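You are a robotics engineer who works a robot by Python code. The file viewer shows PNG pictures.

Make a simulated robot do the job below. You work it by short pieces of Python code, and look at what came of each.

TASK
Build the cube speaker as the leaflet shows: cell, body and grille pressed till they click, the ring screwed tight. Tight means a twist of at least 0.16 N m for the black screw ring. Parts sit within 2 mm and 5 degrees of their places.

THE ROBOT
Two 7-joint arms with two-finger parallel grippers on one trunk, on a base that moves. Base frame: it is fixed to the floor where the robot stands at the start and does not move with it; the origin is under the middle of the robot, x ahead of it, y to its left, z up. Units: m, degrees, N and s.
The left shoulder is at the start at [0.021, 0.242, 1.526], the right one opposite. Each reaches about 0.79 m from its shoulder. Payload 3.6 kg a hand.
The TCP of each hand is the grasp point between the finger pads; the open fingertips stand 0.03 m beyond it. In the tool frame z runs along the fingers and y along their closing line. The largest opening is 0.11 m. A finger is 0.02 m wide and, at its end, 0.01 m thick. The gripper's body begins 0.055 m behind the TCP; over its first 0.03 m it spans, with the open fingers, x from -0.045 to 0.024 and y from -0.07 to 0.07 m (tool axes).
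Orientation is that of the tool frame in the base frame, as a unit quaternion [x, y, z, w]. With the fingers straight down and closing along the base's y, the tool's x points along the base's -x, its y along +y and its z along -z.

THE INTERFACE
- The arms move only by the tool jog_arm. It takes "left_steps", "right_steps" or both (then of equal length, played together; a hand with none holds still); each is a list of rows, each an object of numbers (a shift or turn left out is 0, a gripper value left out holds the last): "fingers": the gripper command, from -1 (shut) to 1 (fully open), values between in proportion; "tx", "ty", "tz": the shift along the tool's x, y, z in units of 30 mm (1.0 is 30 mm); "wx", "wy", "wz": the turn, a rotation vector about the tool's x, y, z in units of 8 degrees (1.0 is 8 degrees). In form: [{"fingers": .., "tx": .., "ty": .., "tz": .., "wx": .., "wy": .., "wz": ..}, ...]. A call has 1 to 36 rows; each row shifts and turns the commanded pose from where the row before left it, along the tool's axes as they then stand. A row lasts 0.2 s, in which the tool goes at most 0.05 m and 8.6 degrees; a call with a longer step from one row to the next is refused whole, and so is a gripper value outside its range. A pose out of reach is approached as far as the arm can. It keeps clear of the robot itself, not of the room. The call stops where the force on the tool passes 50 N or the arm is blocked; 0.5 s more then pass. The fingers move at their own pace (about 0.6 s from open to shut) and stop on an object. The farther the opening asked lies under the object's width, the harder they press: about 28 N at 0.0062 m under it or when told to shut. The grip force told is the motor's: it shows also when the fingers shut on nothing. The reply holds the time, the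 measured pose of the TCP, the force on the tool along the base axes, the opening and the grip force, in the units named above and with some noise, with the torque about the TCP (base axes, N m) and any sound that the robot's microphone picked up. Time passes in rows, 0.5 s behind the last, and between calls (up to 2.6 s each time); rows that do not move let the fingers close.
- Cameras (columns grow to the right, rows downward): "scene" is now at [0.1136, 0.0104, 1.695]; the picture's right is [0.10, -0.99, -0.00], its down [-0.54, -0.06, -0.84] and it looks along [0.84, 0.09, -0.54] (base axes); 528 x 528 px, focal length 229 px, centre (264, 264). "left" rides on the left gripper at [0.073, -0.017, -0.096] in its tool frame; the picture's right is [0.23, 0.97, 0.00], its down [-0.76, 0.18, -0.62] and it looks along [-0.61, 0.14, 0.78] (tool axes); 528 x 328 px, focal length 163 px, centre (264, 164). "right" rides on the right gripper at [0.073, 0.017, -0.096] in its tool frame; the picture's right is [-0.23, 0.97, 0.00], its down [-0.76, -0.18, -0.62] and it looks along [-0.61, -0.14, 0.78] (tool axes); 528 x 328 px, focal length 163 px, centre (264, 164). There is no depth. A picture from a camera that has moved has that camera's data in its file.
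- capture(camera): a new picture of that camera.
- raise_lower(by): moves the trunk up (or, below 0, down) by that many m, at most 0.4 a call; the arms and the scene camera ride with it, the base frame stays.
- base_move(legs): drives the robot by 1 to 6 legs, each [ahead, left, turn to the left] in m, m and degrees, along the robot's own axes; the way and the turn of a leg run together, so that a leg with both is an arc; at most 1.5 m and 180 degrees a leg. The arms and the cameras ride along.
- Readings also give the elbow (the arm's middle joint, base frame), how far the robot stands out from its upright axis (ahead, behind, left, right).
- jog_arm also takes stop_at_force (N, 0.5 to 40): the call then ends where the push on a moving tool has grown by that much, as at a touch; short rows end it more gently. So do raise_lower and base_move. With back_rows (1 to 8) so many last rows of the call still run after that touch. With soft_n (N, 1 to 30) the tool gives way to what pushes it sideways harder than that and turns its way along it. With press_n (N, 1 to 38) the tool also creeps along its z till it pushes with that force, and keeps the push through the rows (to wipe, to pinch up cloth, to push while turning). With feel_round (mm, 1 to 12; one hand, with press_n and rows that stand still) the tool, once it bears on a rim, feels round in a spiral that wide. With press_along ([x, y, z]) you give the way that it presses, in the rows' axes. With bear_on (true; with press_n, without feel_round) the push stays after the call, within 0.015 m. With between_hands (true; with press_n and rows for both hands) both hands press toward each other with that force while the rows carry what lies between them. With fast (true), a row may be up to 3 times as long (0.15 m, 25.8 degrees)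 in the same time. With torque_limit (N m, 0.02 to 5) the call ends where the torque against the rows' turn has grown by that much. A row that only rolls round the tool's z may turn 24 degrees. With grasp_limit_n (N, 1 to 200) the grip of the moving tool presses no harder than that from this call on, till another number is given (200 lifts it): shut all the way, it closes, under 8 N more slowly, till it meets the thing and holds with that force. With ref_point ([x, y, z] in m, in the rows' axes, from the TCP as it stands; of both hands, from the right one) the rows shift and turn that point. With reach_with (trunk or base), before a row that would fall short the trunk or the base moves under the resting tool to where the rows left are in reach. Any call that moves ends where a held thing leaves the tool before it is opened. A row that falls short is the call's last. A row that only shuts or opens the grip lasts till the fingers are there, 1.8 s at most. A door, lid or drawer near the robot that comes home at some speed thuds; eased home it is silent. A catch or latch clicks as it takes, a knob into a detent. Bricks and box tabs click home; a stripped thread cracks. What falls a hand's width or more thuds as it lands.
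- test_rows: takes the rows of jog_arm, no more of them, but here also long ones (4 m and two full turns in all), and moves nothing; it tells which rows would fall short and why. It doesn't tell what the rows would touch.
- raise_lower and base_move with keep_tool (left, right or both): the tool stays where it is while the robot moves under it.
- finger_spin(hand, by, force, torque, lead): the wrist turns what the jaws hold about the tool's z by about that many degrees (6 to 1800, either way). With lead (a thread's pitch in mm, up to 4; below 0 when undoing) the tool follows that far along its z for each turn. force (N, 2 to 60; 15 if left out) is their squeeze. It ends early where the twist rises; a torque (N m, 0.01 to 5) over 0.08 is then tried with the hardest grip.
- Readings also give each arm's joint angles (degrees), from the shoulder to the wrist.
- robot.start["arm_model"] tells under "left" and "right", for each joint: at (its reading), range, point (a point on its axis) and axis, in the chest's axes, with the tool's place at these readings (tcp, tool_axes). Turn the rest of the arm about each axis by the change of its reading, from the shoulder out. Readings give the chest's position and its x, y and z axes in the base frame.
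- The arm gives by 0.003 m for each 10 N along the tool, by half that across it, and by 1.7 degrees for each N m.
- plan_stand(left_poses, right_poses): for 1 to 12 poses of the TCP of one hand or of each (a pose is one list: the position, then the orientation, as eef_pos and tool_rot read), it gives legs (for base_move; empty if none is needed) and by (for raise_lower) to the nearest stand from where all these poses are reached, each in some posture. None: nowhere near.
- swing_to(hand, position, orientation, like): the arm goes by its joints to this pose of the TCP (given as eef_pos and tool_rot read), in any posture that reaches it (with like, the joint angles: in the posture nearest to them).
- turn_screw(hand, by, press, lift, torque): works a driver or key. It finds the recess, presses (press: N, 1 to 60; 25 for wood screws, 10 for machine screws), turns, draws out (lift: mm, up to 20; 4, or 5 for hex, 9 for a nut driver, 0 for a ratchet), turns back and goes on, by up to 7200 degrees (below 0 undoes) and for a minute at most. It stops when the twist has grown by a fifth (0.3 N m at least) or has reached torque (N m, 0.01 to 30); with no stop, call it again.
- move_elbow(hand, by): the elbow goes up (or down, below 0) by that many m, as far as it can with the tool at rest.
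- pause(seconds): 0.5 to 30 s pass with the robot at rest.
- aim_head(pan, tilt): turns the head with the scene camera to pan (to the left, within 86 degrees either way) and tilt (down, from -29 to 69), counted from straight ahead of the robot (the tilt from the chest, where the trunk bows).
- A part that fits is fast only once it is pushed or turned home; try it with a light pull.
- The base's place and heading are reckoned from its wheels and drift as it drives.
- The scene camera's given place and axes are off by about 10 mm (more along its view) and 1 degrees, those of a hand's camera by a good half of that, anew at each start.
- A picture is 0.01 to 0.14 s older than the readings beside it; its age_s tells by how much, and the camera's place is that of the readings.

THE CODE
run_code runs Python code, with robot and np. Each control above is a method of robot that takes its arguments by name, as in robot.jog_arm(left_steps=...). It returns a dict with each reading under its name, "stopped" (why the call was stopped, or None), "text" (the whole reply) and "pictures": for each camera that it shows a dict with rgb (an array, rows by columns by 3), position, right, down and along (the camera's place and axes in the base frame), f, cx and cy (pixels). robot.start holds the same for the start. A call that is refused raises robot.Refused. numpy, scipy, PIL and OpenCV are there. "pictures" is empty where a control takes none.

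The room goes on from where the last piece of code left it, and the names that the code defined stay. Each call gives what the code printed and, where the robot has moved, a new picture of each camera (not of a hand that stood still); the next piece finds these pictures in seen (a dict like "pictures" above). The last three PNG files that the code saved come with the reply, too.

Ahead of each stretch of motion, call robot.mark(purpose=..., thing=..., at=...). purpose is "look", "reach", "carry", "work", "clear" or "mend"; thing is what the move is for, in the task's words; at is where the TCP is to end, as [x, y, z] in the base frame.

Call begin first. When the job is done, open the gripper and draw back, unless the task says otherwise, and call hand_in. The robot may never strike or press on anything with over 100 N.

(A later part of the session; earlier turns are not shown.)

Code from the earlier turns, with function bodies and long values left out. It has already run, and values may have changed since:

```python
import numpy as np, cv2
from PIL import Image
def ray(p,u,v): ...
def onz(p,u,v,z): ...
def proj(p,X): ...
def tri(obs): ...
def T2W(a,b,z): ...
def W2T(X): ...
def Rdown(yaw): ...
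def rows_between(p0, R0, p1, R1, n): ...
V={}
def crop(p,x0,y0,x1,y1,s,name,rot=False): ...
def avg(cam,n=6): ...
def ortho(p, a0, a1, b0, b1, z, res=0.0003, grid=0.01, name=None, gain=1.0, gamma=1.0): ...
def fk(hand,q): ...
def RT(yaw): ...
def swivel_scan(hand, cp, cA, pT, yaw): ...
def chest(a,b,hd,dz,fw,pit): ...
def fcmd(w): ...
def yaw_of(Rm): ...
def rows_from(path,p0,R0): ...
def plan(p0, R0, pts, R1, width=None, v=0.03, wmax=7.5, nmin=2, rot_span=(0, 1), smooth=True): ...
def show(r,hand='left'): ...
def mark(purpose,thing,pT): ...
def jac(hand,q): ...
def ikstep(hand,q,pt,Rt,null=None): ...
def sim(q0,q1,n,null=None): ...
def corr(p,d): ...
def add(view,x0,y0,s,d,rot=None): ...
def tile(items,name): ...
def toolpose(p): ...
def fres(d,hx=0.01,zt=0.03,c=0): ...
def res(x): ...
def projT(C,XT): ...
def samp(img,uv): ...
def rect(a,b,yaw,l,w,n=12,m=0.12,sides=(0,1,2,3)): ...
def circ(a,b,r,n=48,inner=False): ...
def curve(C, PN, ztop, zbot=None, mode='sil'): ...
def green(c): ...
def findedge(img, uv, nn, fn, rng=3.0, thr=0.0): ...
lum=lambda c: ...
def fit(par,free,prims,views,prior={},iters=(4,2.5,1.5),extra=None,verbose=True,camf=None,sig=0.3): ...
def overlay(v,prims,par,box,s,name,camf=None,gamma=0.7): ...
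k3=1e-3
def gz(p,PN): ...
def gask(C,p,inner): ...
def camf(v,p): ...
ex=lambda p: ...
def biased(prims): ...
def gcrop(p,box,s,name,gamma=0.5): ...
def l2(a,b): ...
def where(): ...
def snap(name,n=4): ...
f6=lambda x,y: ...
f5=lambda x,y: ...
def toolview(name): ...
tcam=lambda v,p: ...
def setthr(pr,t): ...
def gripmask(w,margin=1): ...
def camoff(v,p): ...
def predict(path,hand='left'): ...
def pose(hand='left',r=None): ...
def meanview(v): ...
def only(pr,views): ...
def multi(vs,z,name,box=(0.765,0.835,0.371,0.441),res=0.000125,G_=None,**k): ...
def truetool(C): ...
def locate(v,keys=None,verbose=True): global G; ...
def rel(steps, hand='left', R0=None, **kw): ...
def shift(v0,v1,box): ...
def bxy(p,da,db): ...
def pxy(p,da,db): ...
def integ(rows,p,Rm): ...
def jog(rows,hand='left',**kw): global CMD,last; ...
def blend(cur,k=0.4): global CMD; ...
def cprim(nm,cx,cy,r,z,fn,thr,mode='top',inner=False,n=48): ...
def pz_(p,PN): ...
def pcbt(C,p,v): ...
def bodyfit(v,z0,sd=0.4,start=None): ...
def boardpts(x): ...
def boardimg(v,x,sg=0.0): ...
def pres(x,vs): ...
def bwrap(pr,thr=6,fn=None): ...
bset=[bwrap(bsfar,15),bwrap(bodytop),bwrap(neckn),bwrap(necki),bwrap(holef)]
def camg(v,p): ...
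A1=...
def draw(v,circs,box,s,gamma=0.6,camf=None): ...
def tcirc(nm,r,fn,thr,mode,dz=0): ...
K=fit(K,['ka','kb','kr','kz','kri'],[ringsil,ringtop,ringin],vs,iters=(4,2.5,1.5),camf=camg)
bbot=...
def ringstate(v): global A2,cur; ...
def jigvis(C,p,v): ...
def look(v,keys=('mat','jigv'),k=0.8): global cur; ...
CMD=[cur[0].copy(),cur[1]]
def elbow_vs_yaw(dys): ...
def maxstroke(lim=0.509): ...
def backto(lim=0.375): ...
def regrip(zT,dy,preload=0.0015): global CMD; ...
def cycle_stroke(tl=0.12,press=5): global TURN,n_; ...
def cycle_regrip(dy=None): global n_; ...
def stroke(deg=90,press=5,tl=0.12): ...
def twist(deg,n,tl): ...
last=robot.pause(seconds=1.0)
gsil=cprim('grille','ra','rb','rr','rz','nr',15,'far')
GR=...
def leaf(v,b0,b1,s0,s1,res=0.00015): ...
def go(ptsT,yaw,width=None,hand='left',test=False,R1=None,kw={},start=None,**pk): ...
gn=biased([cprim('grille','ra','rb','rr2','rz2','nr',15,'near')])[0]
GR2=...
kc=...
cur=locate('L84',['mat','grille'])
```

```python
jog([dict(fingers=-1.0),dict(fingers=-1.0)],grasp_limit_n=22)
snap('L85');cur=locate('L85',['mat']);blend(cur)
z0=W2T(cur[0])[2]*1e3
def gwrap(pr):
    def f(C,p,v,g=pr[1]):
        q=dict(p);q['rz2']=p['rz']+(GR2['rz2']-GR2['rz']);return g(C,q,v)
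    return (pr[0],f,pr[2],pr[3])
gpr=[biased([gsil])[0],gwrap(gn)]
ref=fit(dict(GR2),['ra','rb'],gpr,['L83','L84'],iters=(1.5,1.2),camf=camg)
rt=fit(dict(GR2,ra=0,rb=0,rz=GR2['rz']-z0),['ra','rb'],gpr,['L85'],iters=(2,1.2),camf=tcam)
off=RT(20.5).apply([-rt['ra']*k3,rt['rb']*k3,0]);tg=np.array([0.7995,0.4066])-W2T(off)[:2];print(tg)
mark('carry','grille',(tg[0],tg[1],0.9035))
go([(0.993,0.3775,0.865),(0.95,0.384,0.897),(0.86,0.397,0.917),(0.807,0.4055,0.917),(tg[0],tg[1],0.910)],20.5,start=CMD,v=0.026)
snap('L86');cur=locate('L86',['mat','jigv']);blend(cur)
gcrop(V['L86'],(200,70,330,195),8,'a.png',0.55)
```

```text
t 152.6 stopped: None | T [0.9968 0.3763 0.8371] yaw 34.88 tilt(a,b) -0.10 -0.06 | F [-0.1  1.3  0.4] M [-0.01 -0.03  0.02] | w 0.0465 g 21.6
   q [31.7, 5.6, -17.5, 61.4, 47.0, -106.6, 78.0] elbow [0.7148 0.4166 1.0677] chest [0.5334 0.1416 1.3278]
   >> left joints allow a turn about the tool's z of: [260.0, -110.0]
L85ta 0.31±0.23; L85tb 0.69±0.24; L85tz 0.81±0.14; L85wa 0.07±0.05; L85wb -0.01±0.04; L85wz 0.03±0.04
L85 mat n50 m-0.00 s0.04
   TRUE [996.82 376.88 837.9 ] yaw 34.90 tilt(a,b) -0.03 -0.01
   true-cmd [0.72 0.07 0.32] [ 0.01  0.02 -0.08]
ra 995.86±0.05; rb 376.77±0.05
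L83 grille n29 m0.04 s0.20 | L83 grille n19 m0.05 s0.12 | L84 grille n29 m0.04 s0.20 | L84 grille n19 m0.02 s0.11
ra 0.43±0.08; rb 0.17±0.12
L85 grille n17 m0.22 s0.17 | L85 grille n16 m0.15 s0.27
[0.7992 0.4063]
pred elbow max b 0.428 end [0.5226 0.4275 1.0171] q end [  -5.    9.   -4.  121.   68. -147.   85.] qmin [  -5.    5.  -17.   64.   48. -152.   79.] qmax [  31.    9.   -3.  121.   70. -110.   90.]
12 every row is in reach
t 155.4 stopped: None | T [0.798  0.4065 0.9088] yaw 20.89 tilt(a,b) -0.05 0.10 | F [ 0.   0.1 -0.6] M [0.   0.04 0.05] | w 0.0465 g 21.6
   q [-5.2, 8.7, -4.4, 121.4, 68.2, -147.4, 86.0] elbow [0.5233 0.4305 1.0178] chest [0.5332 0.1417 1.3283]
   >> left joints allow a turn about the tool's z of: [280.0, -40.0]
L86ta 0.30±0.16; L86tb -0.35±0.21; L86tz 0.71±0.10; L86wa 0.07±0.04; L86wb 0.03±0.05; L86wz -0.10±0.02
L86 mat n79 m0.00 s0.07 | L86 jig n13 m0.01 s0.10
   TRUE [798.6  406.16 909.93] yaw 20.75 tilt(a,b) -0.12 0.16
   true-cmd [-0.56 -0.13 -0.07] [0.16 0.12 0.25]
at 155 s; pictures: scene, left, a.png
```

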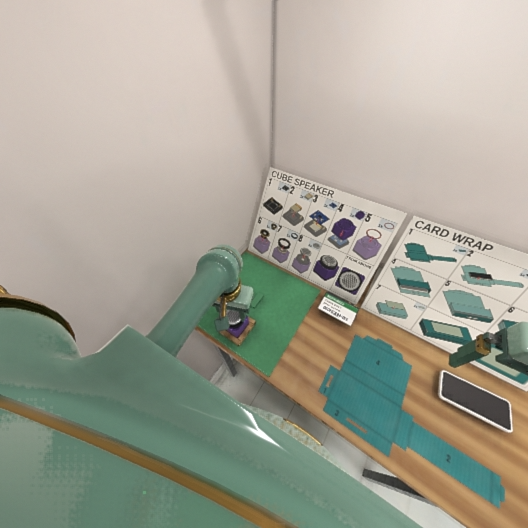

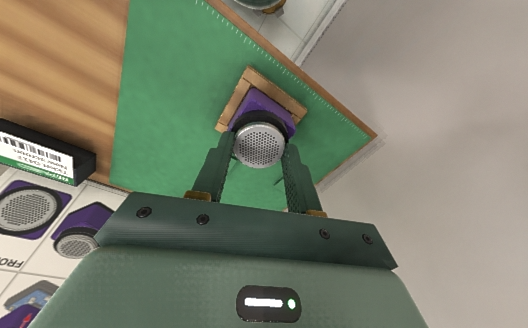

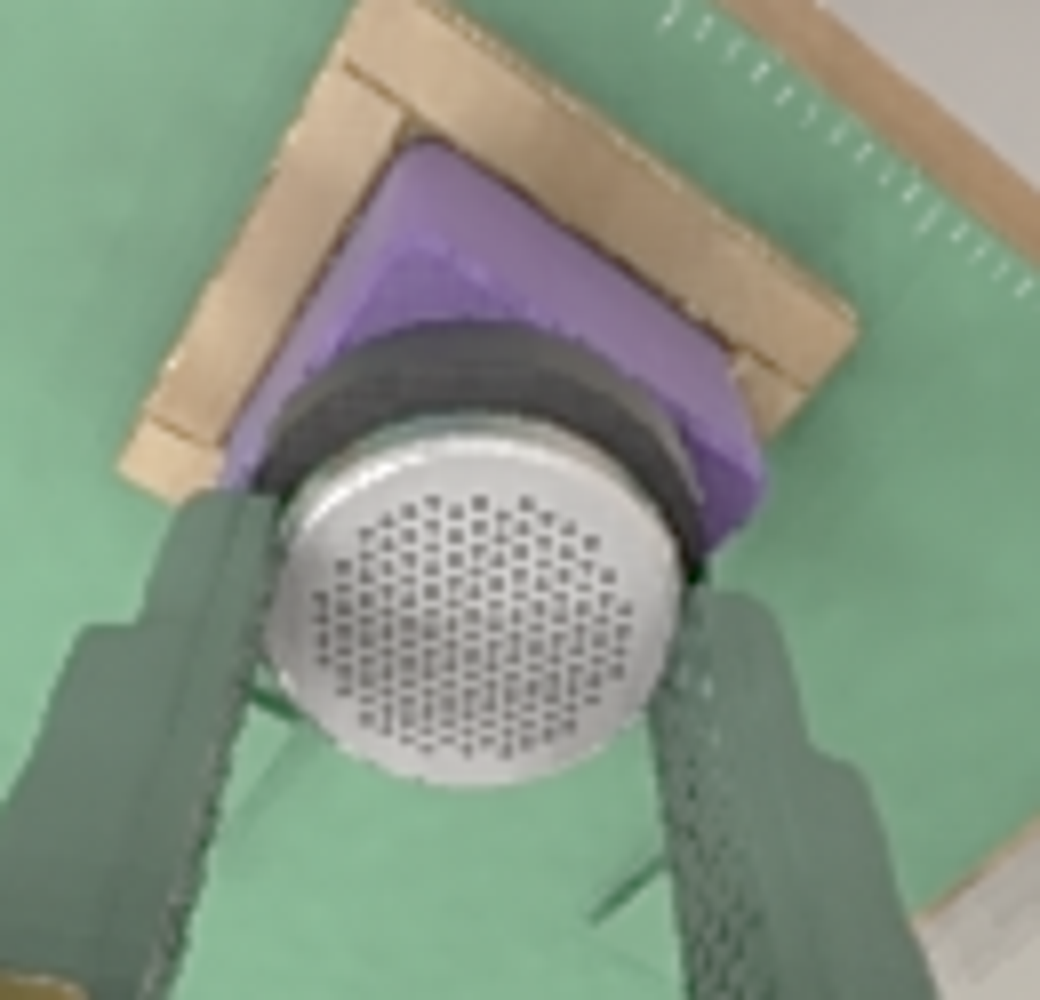

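```python
import inspect
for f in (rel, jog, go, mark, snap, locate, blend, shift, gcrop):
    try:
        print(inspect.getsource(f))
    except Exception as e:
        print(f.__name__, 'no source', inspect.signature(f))
print(A1); print(K); print(GR2)
print(CMD)
gcrop(V['L86'],(140,40,400,300),4,'a.png',0.7)
```

```text
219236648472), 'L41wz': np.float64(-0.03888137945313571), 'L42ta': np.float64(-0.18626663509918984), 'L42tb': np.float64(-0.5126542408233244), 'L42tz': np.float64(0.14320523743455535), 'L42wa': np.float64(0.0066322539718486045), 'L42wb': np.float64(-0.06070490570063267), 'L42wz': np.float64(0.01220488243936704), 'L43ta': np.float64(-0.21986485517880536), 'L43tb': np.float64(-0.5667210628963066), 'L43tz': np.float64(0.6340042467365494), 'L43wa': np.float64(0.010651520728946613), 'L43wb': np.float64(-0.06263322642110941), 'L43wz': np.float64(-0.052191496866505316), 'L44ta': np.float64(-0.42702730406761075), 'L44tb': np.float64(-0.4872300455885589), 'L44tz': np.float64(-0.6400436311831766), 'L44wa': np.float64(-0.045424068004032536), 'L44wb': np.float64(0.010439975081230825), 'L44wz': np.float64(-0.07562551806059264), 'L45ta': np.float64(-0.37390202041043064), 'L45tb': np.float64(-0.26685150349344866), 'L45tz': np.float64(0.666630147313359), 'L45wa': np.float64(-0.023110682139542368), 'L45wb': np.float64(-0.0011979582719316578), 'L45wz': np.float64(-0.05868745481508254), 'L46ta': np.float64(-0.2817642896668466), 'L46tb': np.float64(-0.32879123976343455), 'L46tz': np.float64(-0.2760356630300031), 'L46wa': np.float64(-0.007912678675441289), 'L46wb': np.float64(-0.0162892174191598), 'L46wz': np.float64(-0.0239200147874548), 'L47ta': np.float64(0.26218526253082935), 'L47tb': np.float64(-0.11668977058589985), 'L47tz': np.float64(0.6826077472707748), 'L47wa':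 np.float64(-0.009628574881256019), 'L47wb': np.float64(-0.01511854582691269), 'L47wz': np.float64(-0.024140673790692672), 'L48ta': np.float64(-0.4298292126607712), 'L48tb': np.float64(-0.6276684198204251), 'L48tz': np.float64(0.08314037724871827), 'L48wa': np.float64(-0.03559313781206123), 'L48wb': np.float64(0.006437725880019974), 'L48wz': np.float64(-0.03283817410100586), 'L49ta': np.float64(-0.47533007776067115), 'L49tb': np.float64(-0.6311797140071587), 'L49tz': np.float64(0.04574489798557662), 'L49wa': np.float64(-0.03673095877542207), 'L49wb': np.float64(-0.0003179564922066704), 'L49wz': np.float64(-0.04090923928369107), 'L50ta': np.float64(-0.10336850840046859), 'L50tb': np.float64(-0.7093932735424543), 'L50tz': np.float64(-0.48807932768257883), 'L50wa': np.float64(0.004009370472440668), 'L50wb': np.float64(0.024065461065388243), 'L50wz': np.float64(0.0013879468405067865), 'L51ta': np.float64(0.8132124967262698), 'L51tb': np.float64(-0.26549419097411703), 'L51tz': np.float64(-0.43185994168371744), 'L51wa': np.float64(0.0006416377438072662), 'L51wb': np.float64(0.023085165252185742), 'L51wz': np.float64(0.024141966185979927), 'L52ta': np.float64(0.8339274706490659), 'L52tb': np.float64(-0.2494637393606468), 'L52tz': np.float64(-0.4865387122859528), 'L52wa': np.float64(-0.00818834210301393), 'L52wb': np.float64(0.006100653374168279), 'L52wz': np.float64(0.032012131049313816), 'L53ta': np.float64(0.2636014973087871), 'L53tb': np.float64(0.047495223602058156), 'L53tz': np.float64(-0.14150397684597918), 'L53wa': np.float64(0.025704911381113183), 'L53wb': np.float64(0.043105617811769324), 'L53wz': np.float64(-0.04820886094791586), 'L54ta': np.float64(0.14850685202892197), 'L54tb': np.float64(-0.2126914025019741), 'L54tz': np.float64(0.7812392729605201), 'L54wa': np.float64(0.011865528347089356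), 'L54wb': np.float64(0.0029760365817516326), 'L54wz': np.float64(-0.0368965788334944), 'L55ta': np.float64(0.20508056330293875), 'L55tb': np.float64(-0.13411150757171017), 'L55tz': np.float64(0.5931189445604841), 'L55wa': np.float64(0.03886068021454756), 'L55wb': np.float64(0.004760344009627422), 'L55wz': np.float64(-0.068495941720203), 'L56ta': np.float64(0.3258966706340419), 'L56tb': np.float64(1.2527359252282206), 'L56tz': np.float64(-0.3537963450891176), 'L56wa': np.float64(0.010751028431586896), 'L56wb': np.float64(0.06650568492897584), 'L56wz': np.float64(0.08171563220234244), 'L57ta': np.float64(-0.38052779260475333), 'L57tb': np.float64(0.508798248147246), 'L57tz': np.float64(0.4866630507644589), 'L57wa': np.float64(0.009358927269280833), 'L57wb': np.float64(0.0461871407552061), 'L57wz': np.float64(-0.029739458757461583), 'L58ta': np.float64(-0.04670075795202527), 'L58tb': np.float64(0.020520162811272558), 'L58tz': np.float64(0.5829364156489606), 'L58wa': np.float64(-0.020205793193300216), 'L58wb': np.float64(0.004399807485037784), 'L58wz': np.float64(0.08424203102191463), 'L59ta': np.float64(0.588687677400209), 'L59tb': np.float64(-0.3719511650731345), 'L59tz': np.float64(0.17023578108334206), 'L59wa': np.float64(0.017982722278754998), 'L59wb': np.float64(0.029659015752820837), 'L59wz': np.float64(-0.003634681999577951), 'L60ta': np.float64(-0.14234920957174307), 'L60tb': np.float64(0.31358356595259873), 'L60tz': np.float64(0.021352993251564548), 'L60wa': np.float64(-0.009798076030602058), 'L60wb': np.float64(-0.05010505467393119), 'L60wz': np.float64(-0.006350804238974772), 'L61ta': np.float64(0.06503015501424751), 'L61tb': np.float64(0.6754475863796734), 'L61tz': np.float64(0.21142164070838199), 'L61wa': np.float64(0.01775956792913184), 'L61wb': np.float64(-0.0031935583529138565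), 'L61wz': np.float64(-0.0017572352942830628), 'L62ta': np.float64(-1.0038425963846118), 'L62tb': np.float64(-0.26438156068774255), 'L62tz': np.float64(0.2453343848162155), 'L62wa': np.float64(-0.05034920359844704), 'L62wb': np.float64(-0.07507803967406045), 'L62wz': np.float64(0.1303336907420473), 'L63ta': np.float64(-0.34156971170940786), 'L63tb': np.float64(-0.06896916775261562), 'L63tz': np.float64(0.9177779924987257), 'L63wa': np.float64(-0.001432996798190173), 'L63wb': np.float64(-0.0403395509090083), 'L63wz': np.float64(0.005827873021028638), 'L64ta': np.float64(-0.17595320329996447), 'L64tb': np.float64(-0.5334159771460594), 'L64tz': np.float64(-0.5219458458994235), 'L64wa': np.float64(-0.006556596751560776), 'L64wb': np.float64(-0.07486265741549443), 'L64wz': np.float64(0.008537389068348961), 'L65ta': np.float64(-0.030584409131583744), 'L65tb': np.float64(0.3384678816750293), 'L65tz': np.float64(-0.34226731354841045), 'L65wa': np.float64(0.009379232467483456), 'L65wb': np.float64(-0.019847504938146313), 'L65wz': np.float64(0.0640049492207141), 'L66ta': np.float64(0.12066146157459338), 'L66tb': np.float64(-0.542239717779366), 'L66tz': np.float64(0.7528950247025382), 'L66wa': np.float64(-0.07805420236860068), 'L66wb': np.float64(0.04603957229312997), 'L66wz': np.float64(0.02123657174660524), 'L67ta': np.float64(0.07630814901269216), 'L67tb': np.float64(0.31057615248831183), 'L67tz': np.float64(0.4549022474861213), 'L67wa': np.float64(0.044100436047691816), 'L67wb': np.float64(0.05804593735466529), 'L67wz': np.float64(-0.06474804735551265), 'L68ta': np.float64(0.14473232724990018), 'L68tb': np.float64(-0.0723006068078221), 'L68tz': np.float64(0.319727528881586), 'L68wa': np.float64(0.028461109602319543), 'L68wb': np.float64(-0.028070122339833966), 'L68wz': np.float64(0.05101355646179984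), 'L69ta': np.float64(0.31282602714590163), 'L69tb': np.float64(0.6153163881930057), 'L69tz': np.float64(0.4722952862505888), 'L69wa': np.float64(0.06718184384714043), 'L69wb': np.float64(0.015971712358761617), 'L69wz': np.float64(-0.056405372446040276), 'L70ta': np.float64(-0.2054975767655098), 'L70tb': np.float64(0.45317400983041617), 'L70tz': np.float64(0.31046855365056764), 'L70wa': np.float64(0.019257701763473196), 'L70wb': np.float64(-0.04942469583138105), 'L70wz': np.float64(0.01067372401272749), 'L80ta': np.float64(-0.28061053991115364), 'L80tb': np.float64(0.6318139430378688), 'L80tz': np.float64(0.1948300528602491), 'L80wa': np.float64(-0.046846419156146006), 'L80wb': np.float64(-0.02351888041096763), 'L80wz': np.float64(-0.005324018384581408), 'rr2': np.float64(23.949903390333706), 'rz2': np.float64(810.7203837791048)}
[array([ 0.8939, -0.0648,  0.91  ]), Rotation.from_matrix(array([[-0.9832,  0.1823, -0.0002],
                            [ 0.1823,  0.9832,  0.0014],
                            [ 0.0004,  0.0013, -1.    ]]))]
at 155 s; pictures: a.png
```

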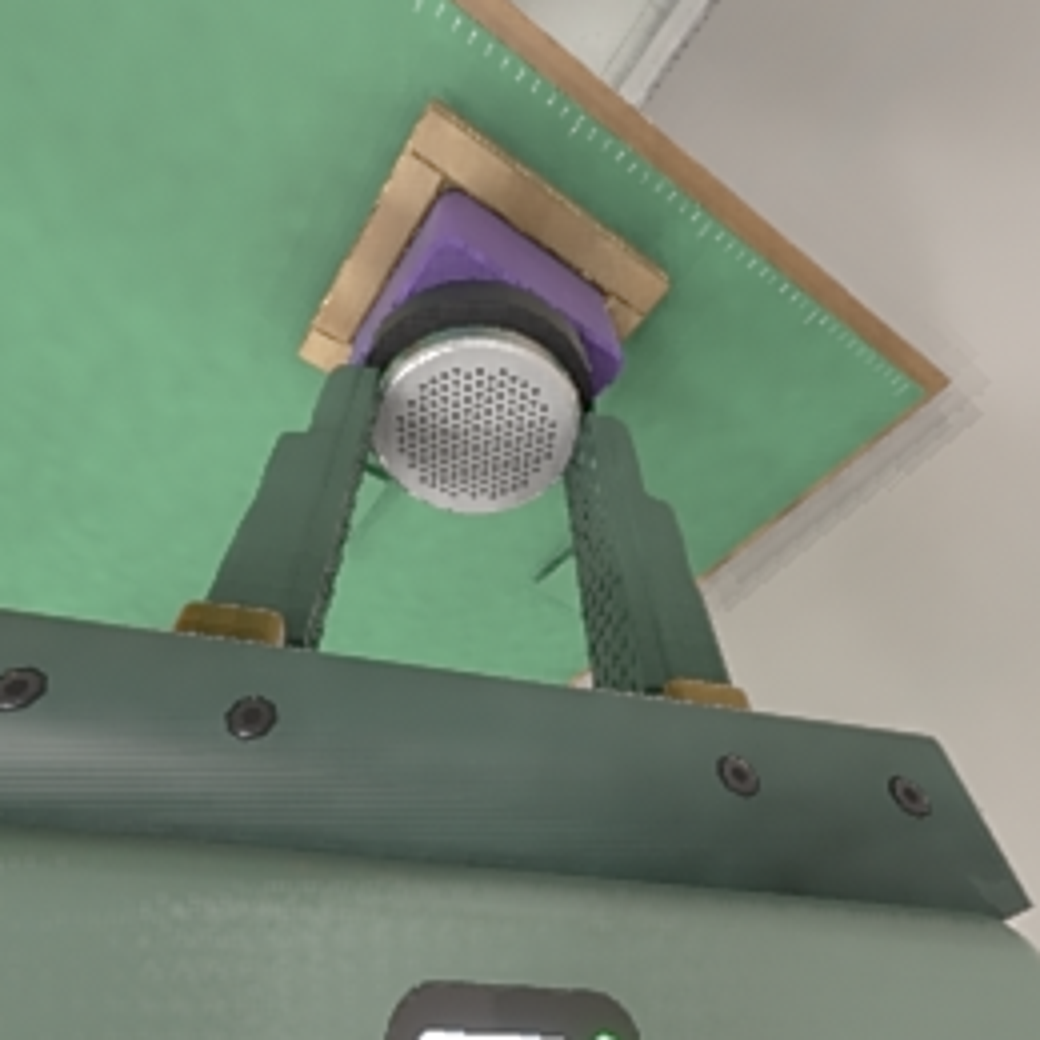

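```python
import re
flt=lambda d:{k:round(float(v),2) for k,v in d.items() if not re.match(r'^[LRS]\d',k)}
print('A1',flt(A1)); print('K',flt(K))
print(bset[0] if len(str(bset[0]))<600 else type(bset[0]), len(bset)); print(str(bbot)[:600])
```

```text
A1 {'ma': 895.92, 'mb': 405.93, 'my': -0.15, 'ml': 317.49, 'mw': 310.15, 'mz': 802.99, 'pa': 887.01, 'pb': 501.89, 'py': -1.27, 'pl': 47.87, 'pz': 812.0, 'ga': 899.63, 'gb': 415.23, 'gz': 812.45, 'gta': 0.02, 'gtb': -0.03, 'gt': 1.5, 'gro': 22.14, 'gri': 20.22, 'ca': 970.41, 'cb': 462.83, 'cy': -65.96, 'cl': 35.96, 'cw': 25.67, 'cz': 811.55, 'ja': 799.54, 'jb': 406.23, 'jy': -0.17, 'jl': 82.97, 'jz': 819.32, 'ra': 995.95, 'rb': 376.95, 'rr': 22.79, 'rz': 811.15, 'd0': -0.5, 'd1': 0.25, 'd2': 0.14, 'd3': 3.73, 'd4': -5.05, 'd5': -8.81, 'oa': 0.73, 'ob': -1.9, 'oy': 0.11, 'hx': 9.45, 'fc': 1.08, 'b_mat': -0.35, 'b_pcb': 0.28, 'b_g': 0.78, 'b_cell': 0.09, 'b_jig': 0.01, 'b_grille': 0.23, 'da': 798.31, 'db': 306.57, 'dr': 22.47, 'dz': 827.7, 'b_drv': 0.24, 'oa_': 799.5, 'ob_': 406.1, 'oy_': -0.37, 'ol': 58.16, 'osz': 839.83, 'obz': 803.0, 'nr': 26.04, 'nz': 848.19, 'nri': 23.18, 'hr_': 19.14, 'sz': 844.89, 'z0': 17.99}
K {'ma': 895.92, 'mb': 405.93, 'my': -0.15, 'ml': 317.49, 'mw': 310.15, 'mz': 802.99, 'pa': 887.01, 'pb': 501.89, 'py': -1.27, 'pl': 47.87, 'pz': 812.0, 'ga': 899.63, 'gb': 415.23, 'gz': 812.45, 'gta': 0.02, 'gtb': -0.03, 'gt': 1.5, 'gro': 22.14, 'gri': 20.22, 'ca': 970.41, 'cb': 462.83, 'cy': -65.96, 'cl': 35.96, 'cw': 25.67, 'cz': 811.55, 'ja': 799.54, 'jb': 406.23, 'jy': -0.17, 'jl': 82.97, 'jz': 819.32, 'ra': 995.95, 'rb': 376.95, 'rr': 22.79, 'rz': 811.15, 'd0': -0.5, 'd1': 0.25, 'd2': 0.14, 'd3': 3.73, 'd4': -5.05, 'd5': -8.81, 'oa': 0.73, 'ob': -1.9, 'oy': 0.11, 'hx': 9.45, 'fc': 1.08, 'b_mat': -0.35, 'b_pcb':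 0.28, 'b_g': 0.78, 'b_cell': 0.09, 'b_jig': 0.01, 'b_grille': 0.23, 'da': 798.31, 'db': 306.57, 'dr': 22.47, 'dz': 827.7, 'b_drv': 0.24, 'ka': 993.66, 'kb': 304.16, 'kr': 29.23, 'kz': 814.4, 'kri': 20.43}
('bsq', <function bwrap.<locals>.f at 0x7ff1aaa62de0>, 'pur2', 15) 5
('bbot', <function <lambda> at 0x7ff1aabeed40>, 'nb', 10)
at 155 s; pictures: none, as the robot has not moved
```

```python
snap('L87'); cur=locate('L87',['mat','jigv'])
P=dict(A1); P.update({k:v for k,v in cur.items() if k.startswith('L87')}) if isinstance(cur,dict) else print(type(cur))
try:
    overlay('L87',bset+[bbot],P,(200,60,330,190),8,'a.png',camf=camg)
except Exception as e:
    print('err',e)
print([ (p[0],p[2]) for p in bset])
print({k:round(float(v),2) for k,v in P.items() if k.startswith('L87') or k.startswith('L86')})
```

```text
L87ta 0.32±0.16; L87tb -0.37±0.21; L87tz 0.71±0.10; L87wa 0.08±0.04; L87wb 0.03±0.05; L87wz -0.10±0.02
L87 mat n79 m-0.00 s0.07 | L87 jig n13 m0.01 s0.09
   TRUE [798.61 406.14 909.93] yaw 20.75 tilt(a,b) -0.12 0.16
<class 'tuple'>
[('bsq', 'pur2'), ('btop', 'dark'), ('neck', 'dark'), ('necki', 'dark'), ('seat', 'dark')]
{}
at 155 s; pictures: a.png
```

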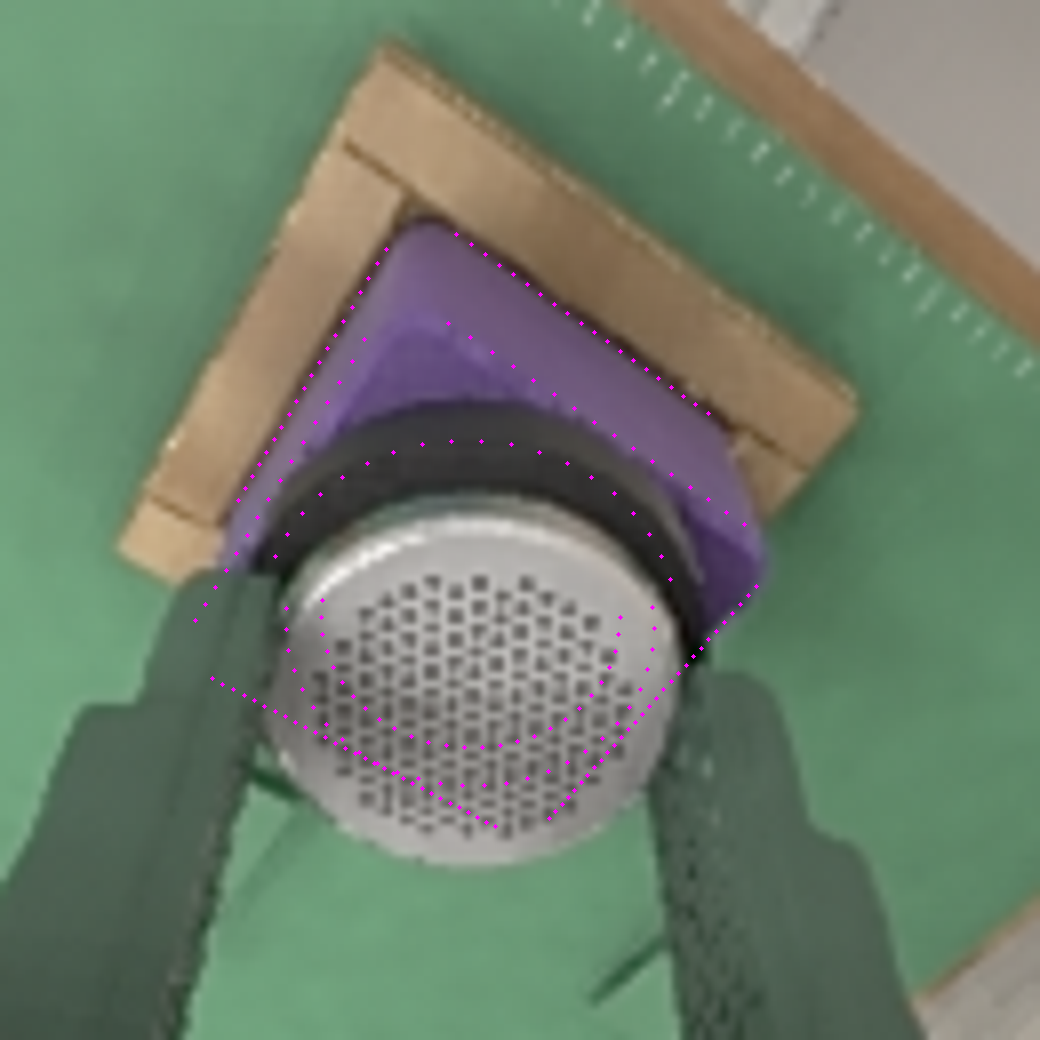

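```python
mark('carry','grille',(0.7993,0.4063,0.904))
r=rel([(0.4,0.15,-1.0)]+[(0,0,-1.0)]*7, R0=CMD[1], stop_at_force=4)
snap('L88'); cur=locate('L88',['mat','jigv'])
gcrop(V['L88'],(200,60,330,190),8,'a.png',0.7)
```

```text
t 157.7 stopped: stopped in row 8 (left hand): the force on the tool changed by as much as was asked; the commanded pose now lies on the row's line, as far along as the tool got | T [0.8001 0.4056 0.9027] yaw 20.77 tilt(a,b) -0.20 0.41 | F [ 0.9  1.6 -1.3] M [0.17 0.1  0.01] | w 0.0465 g 21.6
   q [-5.1, 9.5, -5.2, 120.1, 66.3, -144.6, 84.7] elbow [0.5253 0.4305 1.0169] chest [0.5343 0.1417 1.3278]
   >> left joints allow a turn about the tool's z of: [280.0, -40.0]
   >> heard: snap
   >> stopped in row 8 (left hand): the force on the tool changed by as much as was asked; the commanded pose now lies on the row's line, as far along as the tool got
L88ta 0.10±0.15; L88tb 0.17±0.21; L88tz 0.87±0.10; L88wa 0.05±0.04; L88wb 0.03±0.05; L88wz 0.01±0.02
L88 mat n77 m-0.00 s0.05 | L88 jig n13 m-0.01 s0.13
   TRUE [799.87 406.26 903.64] yaw 20.79 tilt(a,b) -0.28 0.50
at 158 s; pictures: scene, left, a.png
```

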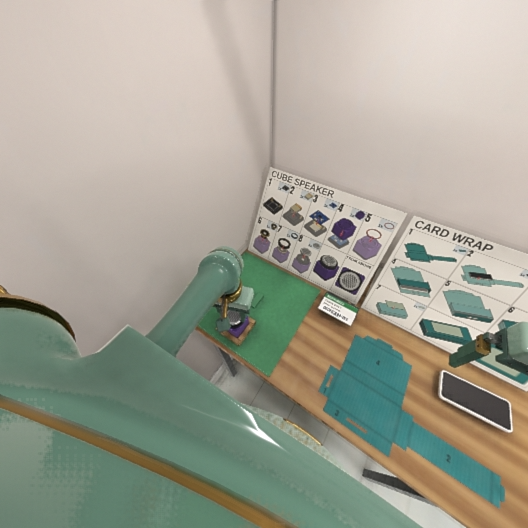

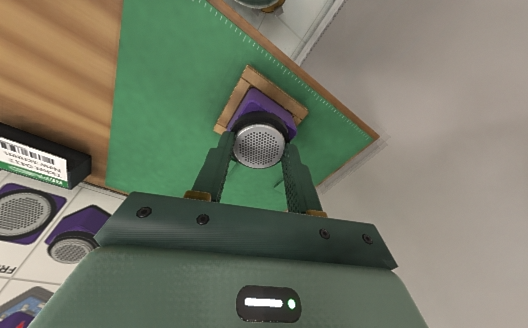

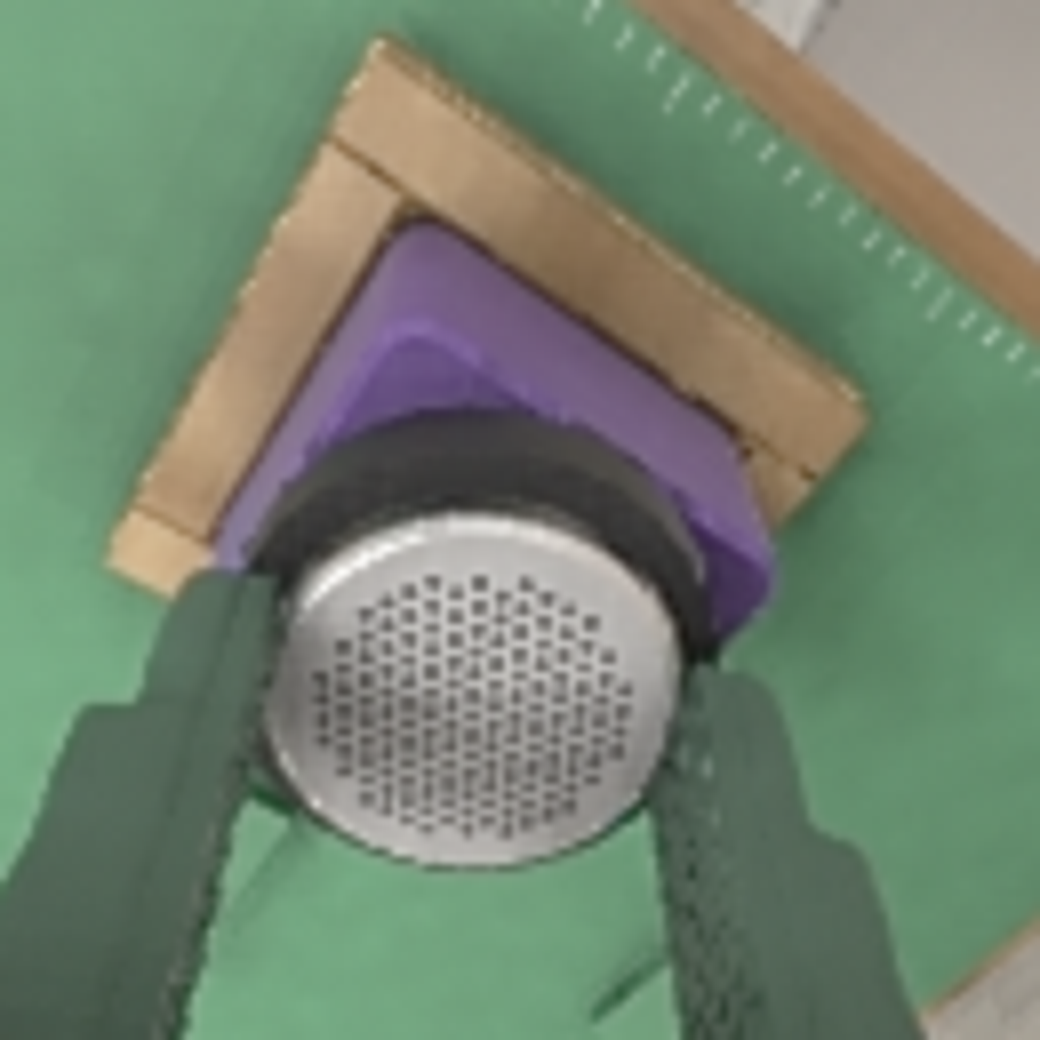

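```python
mark('work','grille',(0.7999,0.4063,0.903))
r=jog([{}]*4,press_n=12)
snap('L89'); cur=locate('L89',['mat','jigv'])
print(W2T(CMD[0]) if 'W2T' in globals() else CMD)
gcrop(V['L89'],(200,60,330,190),8,'a.png',0.7)
```

```text
t 158.6 stopped: None | T [0.8002 0.4061 0.9024] yaw 20.66 tilt(a,b) 0.42 0.46 | F [ 0.1  2.6 11.9] M [0.06 0.05 0.03] | w 0.0465 g 21.1
   q [-5.5, 10.0, -5.4, 120.2, 65.3, -142.6, 83.7] elbow [0.5201 0.4345 1.0191] chest [0.534  0.1436 1.328 ]
   >> left joints allow a turn about the tool's z of: [270.0, -40.0]
L89ta 0.39±0.15; L89tb -0.19±0.21; L89tz 0.28±0.10; L89wa -0.01±0.04; L89wb 0.06±0.05; L89wz 0.04±0.02
L89 mat n77 m0.00 s0.06 | L89 jig n12 m-0.02 s0.08
   TRUE [799.66 405.99 902.8 ] yaw 20.76 tilt(a,b) 0.38 0.42
[0.7994 0.4062 0.9026]
at 159 s; pictures: scene, a.png
```

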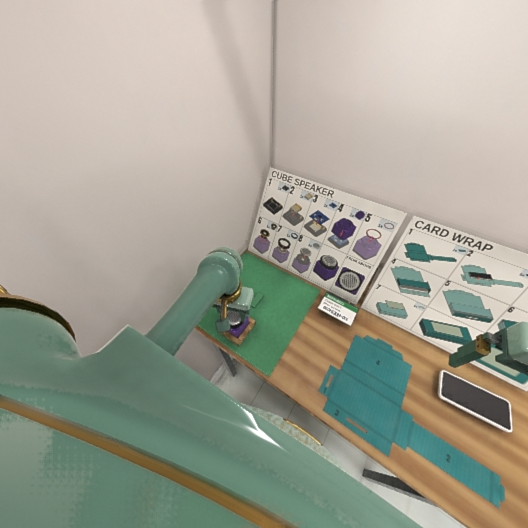

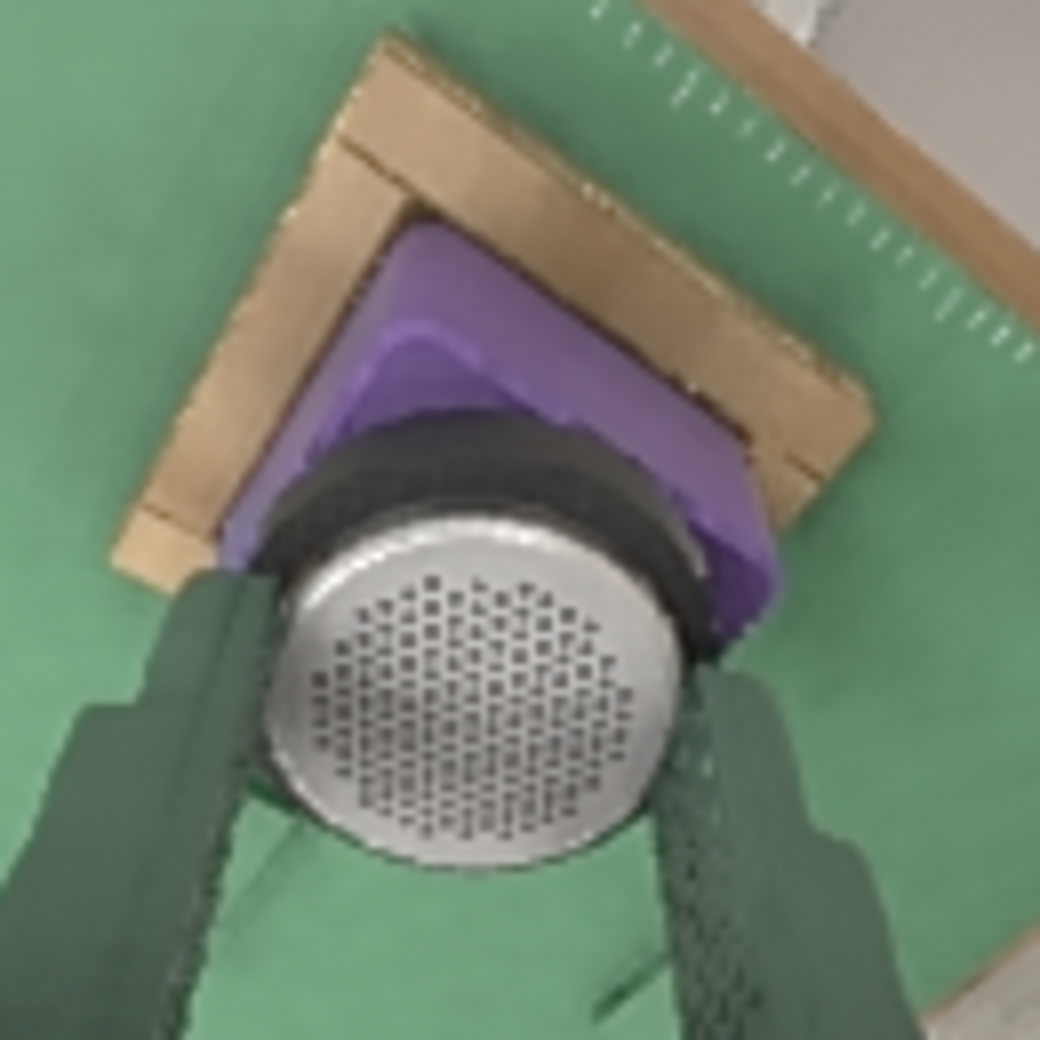

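```python
mark('work','grille',(0.7997,0.4062,0.9058))
r=rel([(0,0,1.9)]*4+[(0,0,0)]*2, R0=CMD[1])
snap('L90'); cur=locate('L90',['mat','jigv'])
for nm,box in (('body',(245,90,290,112)),('jig',(235,66,262,84)),('grille',(243,128,278,165))):
    print(nm, shift('L88','L90',box), shift('L89','L90',box))
gcrop(V['L90'],(200,60,330,190),8,'a.png',0.7)
```

```text
t 159.9 stopped: None | T [0.7997 0.4059 0.9051] yaw 20.77 tilt(a,b) 0.21 0.10 | F [-0.5  1.  -3. ] M [0.03 0.02 0.04] | w 0.0465 g 21.5
   q [-5.3, 9.4, -4.9, 120.7, 66.6, -144.8, 84.7] elbow [0.5229 0.4294 1.0185] chest [0.5334 0.1413 1.3282]
   >> left joints allow a turn about the tool's z of: [280.0, -40.0]
L90ta 0.10±0.16; L90tb -0.24±0.20; L90tz 0.01±0.10; L90wa 0.07±0.04; L90wb 0.08±0.05; L90wz 0.02±0.02
L90 mat n78 m0.00 s0.07 | L90 jig n14 m0.03 s0.08
   TRUE [799.24 405.85 905.49] yaw 20.82 tilt(a,b) 0.10 0.18
body [0.57 0.29] [-0.05  0.33]
jig [0.84 0.28] [0.52 0.62]
grille [-0.03  0.18] [ 0.05 -0.12]
at 160 s; pictures: scene, a.png
```

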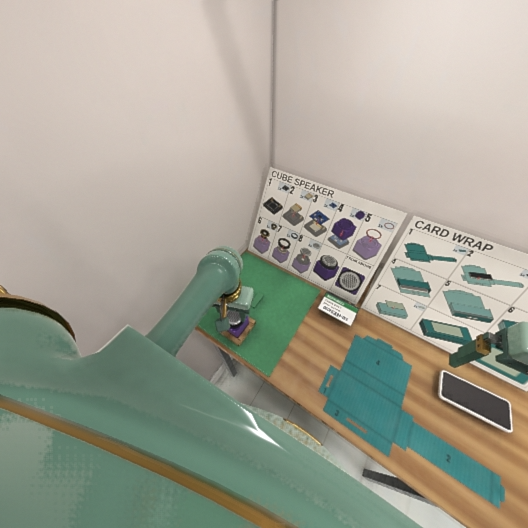

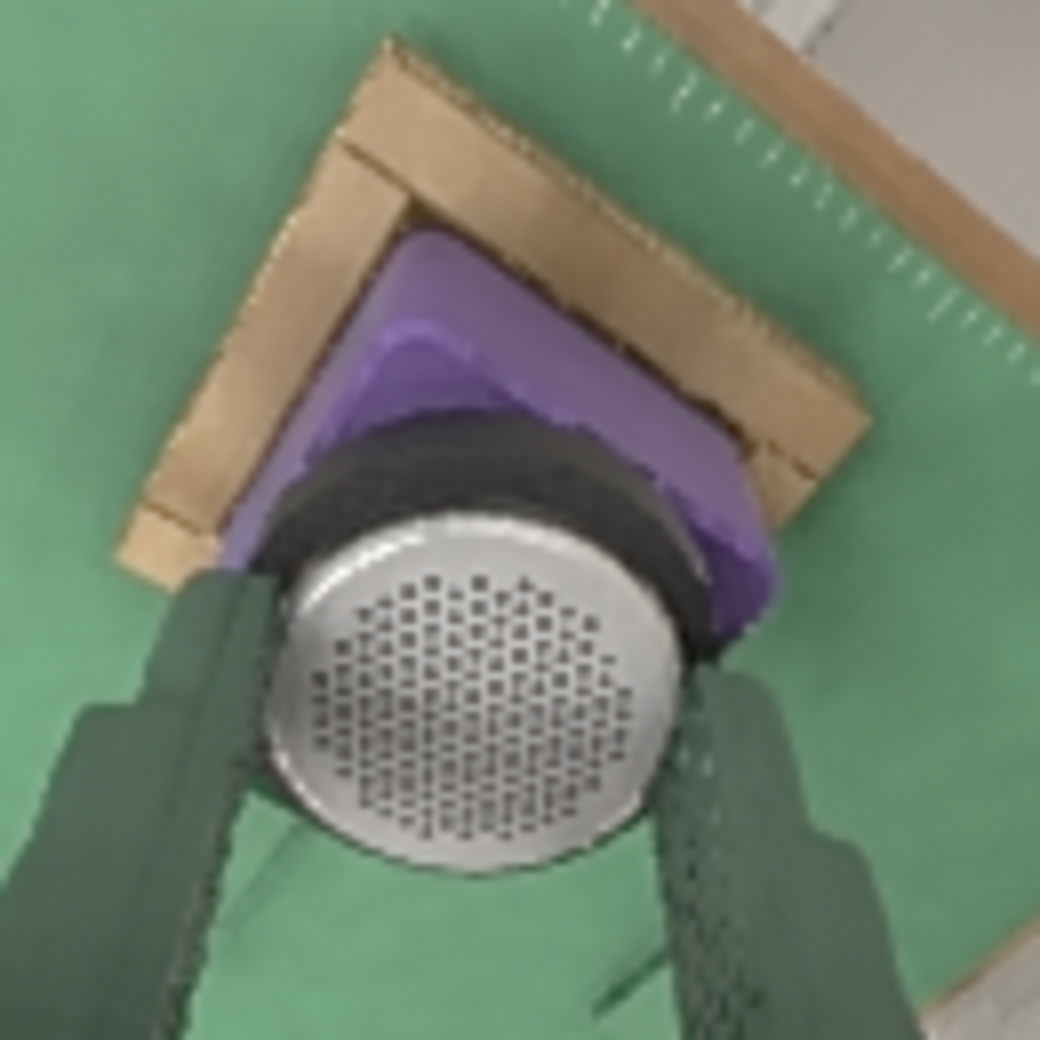

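```python
# body corner / ring edge motion relative to the hand, and jig motion, against the unloaded seated view
for nm,box in (('body top corner',(244,98,264,108)),('ring edge',(244,108,272,116)),('body right corner',(287,122,300,140)),('jig corner',(243,62,258,76)),('jig right',(298,104,312,120)),('jig left',(212,120,224,134))):
    print(nm, 'L88->L90',shift('L88','L90',box), 'L89->L90',shift('L89','L90',box),'L88->L87',shift('L88','L87',box))
# vertical profile through ring's near edge
for v in ('L87','L88','L89','L90'):
    im=V[v]['rgb'].astype(float)
    col=im[104:128,255:262].mean(1)
    p=col[:,2]-col[:,1]
    g=col[:,1]
    # subpixel: purple -> black, black -> silver
    i=np.where((p[:-1]>p[:4].mean()/2)&(p[1:]<=p[:4].mean()/2))[0][0]
    y1=104+i+(p[i]-p[:4].mean()/2)/(p[i]-p[i+1])
    print(v, round(y1,2), np.round(g).astype(int))
```

```text
body top corner L88->L90 [0.51 0.26] L89->L90 [ 0.12 -0.08] L88->L87 [ 0.54 -0.44]
ring edge L88->L90 [-0.01  0.26] L89->L90 [-0.07  0.05] L88->L87 [-0.12 -0.84]
body right corner L88->L90 [0.26 0.28] L89->L90 [-0.13  0.02] L88->L87 [-1.12 -1.56]
jig corner L88->L90 [1.1  0.49] L89->L90 [0.56 0.74] L88->L87 [0.68 0.73]
jig right L88->L90 [0.09 0.21] L89->L90 [-0.84  0.07] L88->L87 [-1.06 -0.76]
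jig left L88->L90 [ 0.88 -0.41] L89->L90 [ 0.44 -0.19] L88->L87 [ 1.29 -1.33]
L87 109.52 [ 54  48  44  43  44  42  24  27  30  32  32  29  31  28  26  26  22  37
  71  67 115 183 175 147]
L88 110.37 [ 58  53  49  44  43  45  41  25  28  32  34  35  36  33  32  31  30  30
  28  38 116 197 190 161]
L89 110.54 [ 59  54  50  43  41  43  44  25  26  30  32  33  36  33  32  30  28  29
  36  34  81 179 193 166]
L90 110.66 [ 56  50  49  43  41  42  44  25  26  30  32  33  35  32  31  30  28  29
  30  37 107 181 180 154]
at 160 s; pictures: none, as the robot has not moved
```

```python
mark('carry','cube speaker',(0.7997,0.4060,0.9028))
r=rel([(0,0,-0.9)]*3, R0=CMD[1], stop_at_force=3)
snap('L91'); cur=locate('L91',['mat','jigv'])
print(list(last.keys()) if isinstance(last,dict) else type(last))
```

```text
t 160.9 stopped: None | T [0.7988 0.4064 0.903 ] yaw 20.77 tilt(a,b) 0.21 0.10 | F [-0.1  0.4 -2. ] M [0.01 0.05 0.04] | w 0.0465 g 21.2
   q [-5.4, 9.7, -5.1, 120.2, 66.0, -143.7, 84.1] elbow [0.5245 0.4338 1.0195] chest [0.5334 0.1413 1.3283]
   >> left joints allow a turn about the tool's z of: [280.0, -40.0]
L91ta 1.04±0.15; L91tb 0.08±0.20; L91tz 0.85±0.10; L91wa 0.06±0.04; L91wb 0.02±0.05; L91wz 0.03±0.02
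L91 mat n77 m0.00 s0.07 | L91 jig n13 m0.02 s0.02
   TRUE [799.61 405.99 903.27] yaw 20.80 tilt(a,b) 0.07 0.18
['stopped', 'text', 'time', 'left_eef_pos', 'left_tool_rot', 'left_wrist_force', 'left_wrist_torque', 'left_gripper_width', 'left_finger_force', 'left_joint angles', 'left_elbow', 'right_eef_pos', 'right_tool_rot', 'right_wrist_force', 'right_wrist_torque', 'right_gripper_width', 'right_finger_force', 'right_joint angles', 'right_elbow', "left joints allow a turn about the tool's z of", 'trunk travel left (down, up)', 'robot x, y, heading', 'stands out', 'chest position', 'chest axes', 'head pan, tilt', 'pictures']
at 161 s; pictures: scene
```

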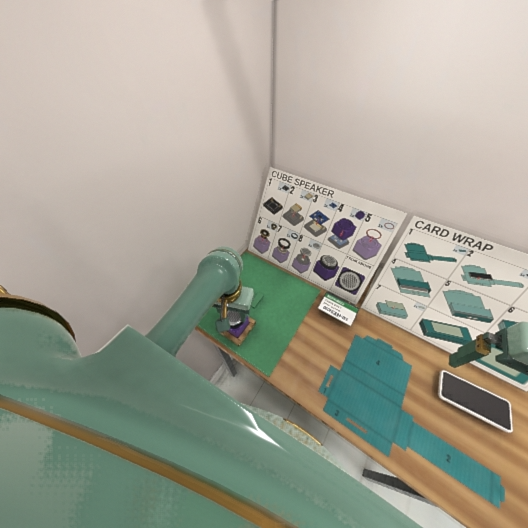

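```python
CMD[0]=np.array(last['left_eef_pos'],float)
pts=[(0.7995,0.406,0.917),(0.812,0.404,0.930),(0.86,0.395,0.965),(0.90,0.385,1.0)]
try:
    print(go(pts,20.8,width=0.066,start=CMD,v=0.06,test=True))
except Exception as e:
    print('err',repr(e))
```

```text
pred elbow max b 0.412 end [0.6681 0.2594 1.0706] q end [  23.  -27.   18.  111.   65. -191.   89.] qmin [  -2.  -27.   -3.  111.   65. -191.   89.] qmax [  23.    5.   18.  122.   83. -157.  101.]
4 every row is in reach
None
at 161 s; pictures: scene
```

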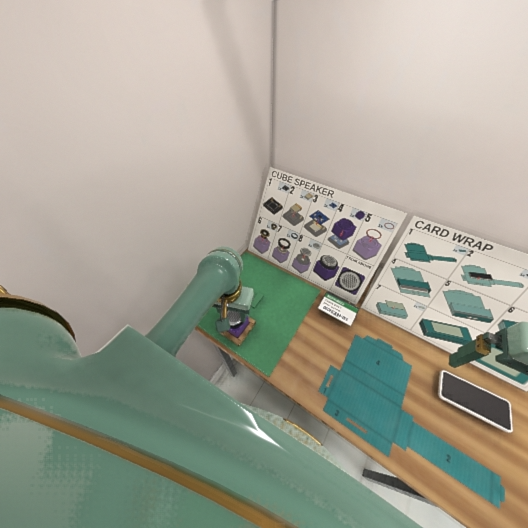

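```python
mark('clear','cube speaker',(0.90,0.385,1.0))
r=jog([{'fingers':fcmd(0.068)}])
assert last['left_gripper_width']>0.06
CMD[0]=np.array(last['left_eef_pos'],float)
r=go(pts,20.8,start=CMD,v=0.018)
snap('L92')
try:
    cur=locate('L92',['mat','jigv'])
except Exception as e: print(e)
import PIL.Image
PIL.Image.fromarray(np.clip(V['L92']['rgb'],0,255).astype(np.uint8)).resize((1056,656),PIL.Image.LANCZOS).save('a.png')
```

```text
t 161.7 stopped: None | T [0.8001 0.4048 0.902 ] yaw 20.77 tilt(a,b) 0.21 0.10 | F [-0.  -0.9  0.2] M [-0.01 -0.03  0.04] | w 0.0676 g 0.1
   q [-5.3, 9.6, -5.1, 120.3, 66.1, -144.0, 84.3] elbow [0.5245 0.4338 1.0195] chest [0.5333 0.1412 1.3283]
   >> left joints allow a turn about the tool's z of: [280.0, -40.0]
pred elbow max b 0.430 end [0.6686 0.2573 1.0718] q end [  23.  -27.   18.  111.   66. -192.   91.] qmin [  -5.  -27.   -5.  111.   66. -192.   85.] qmax [  23.    9.   18.  122.   81. -146.   99.]
11 every row is in reach
t 163.8 stopped: stopped in row 9 (left hand): the arm was blocked (forearm on something outside); the commanded pose is now the measured one | T [0.8691 0.3932 0.9748] yaw 20.89 tilt(a,b) -0.26 0.00 | F [-0.6 -0.4  0.2] M [-0.04 -0.03  0.05] | w 0.0676 g 0.0
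   q [18.7, 27.8, -24.1, 116.1, 102.2, -155.9, 120.4] elbow [0.6338 0.5262 1.0642] chest [0.5334 0.1407 1.3281]
   >> left joints allow a turn about the tool's z of: [290.0, -50.0]
   >> the left forearm leant on something, up to 22 N
   >> stops so far: 1
   >> stopped in row 9 (left hand): the arm was blocked (forearm on something outside); the commanded pose is now the measured one
L92ta 0.73±0.14; L92tb 0.01±0.23; L92tz 0.80±0.10; L92wa 0.04±0.04; L92wb -0.03±0.03; L92wz -0.05±0.02
L92 mat n109 m-0.01 s0.04 | L92 jig n86 m-0.00 s0.05
   TRUE [870.13 392.77 976.39] yaw 20.84 tilt(a,b) -0.19 0.08
at 164 s; pictures: scene, left, a.png
```

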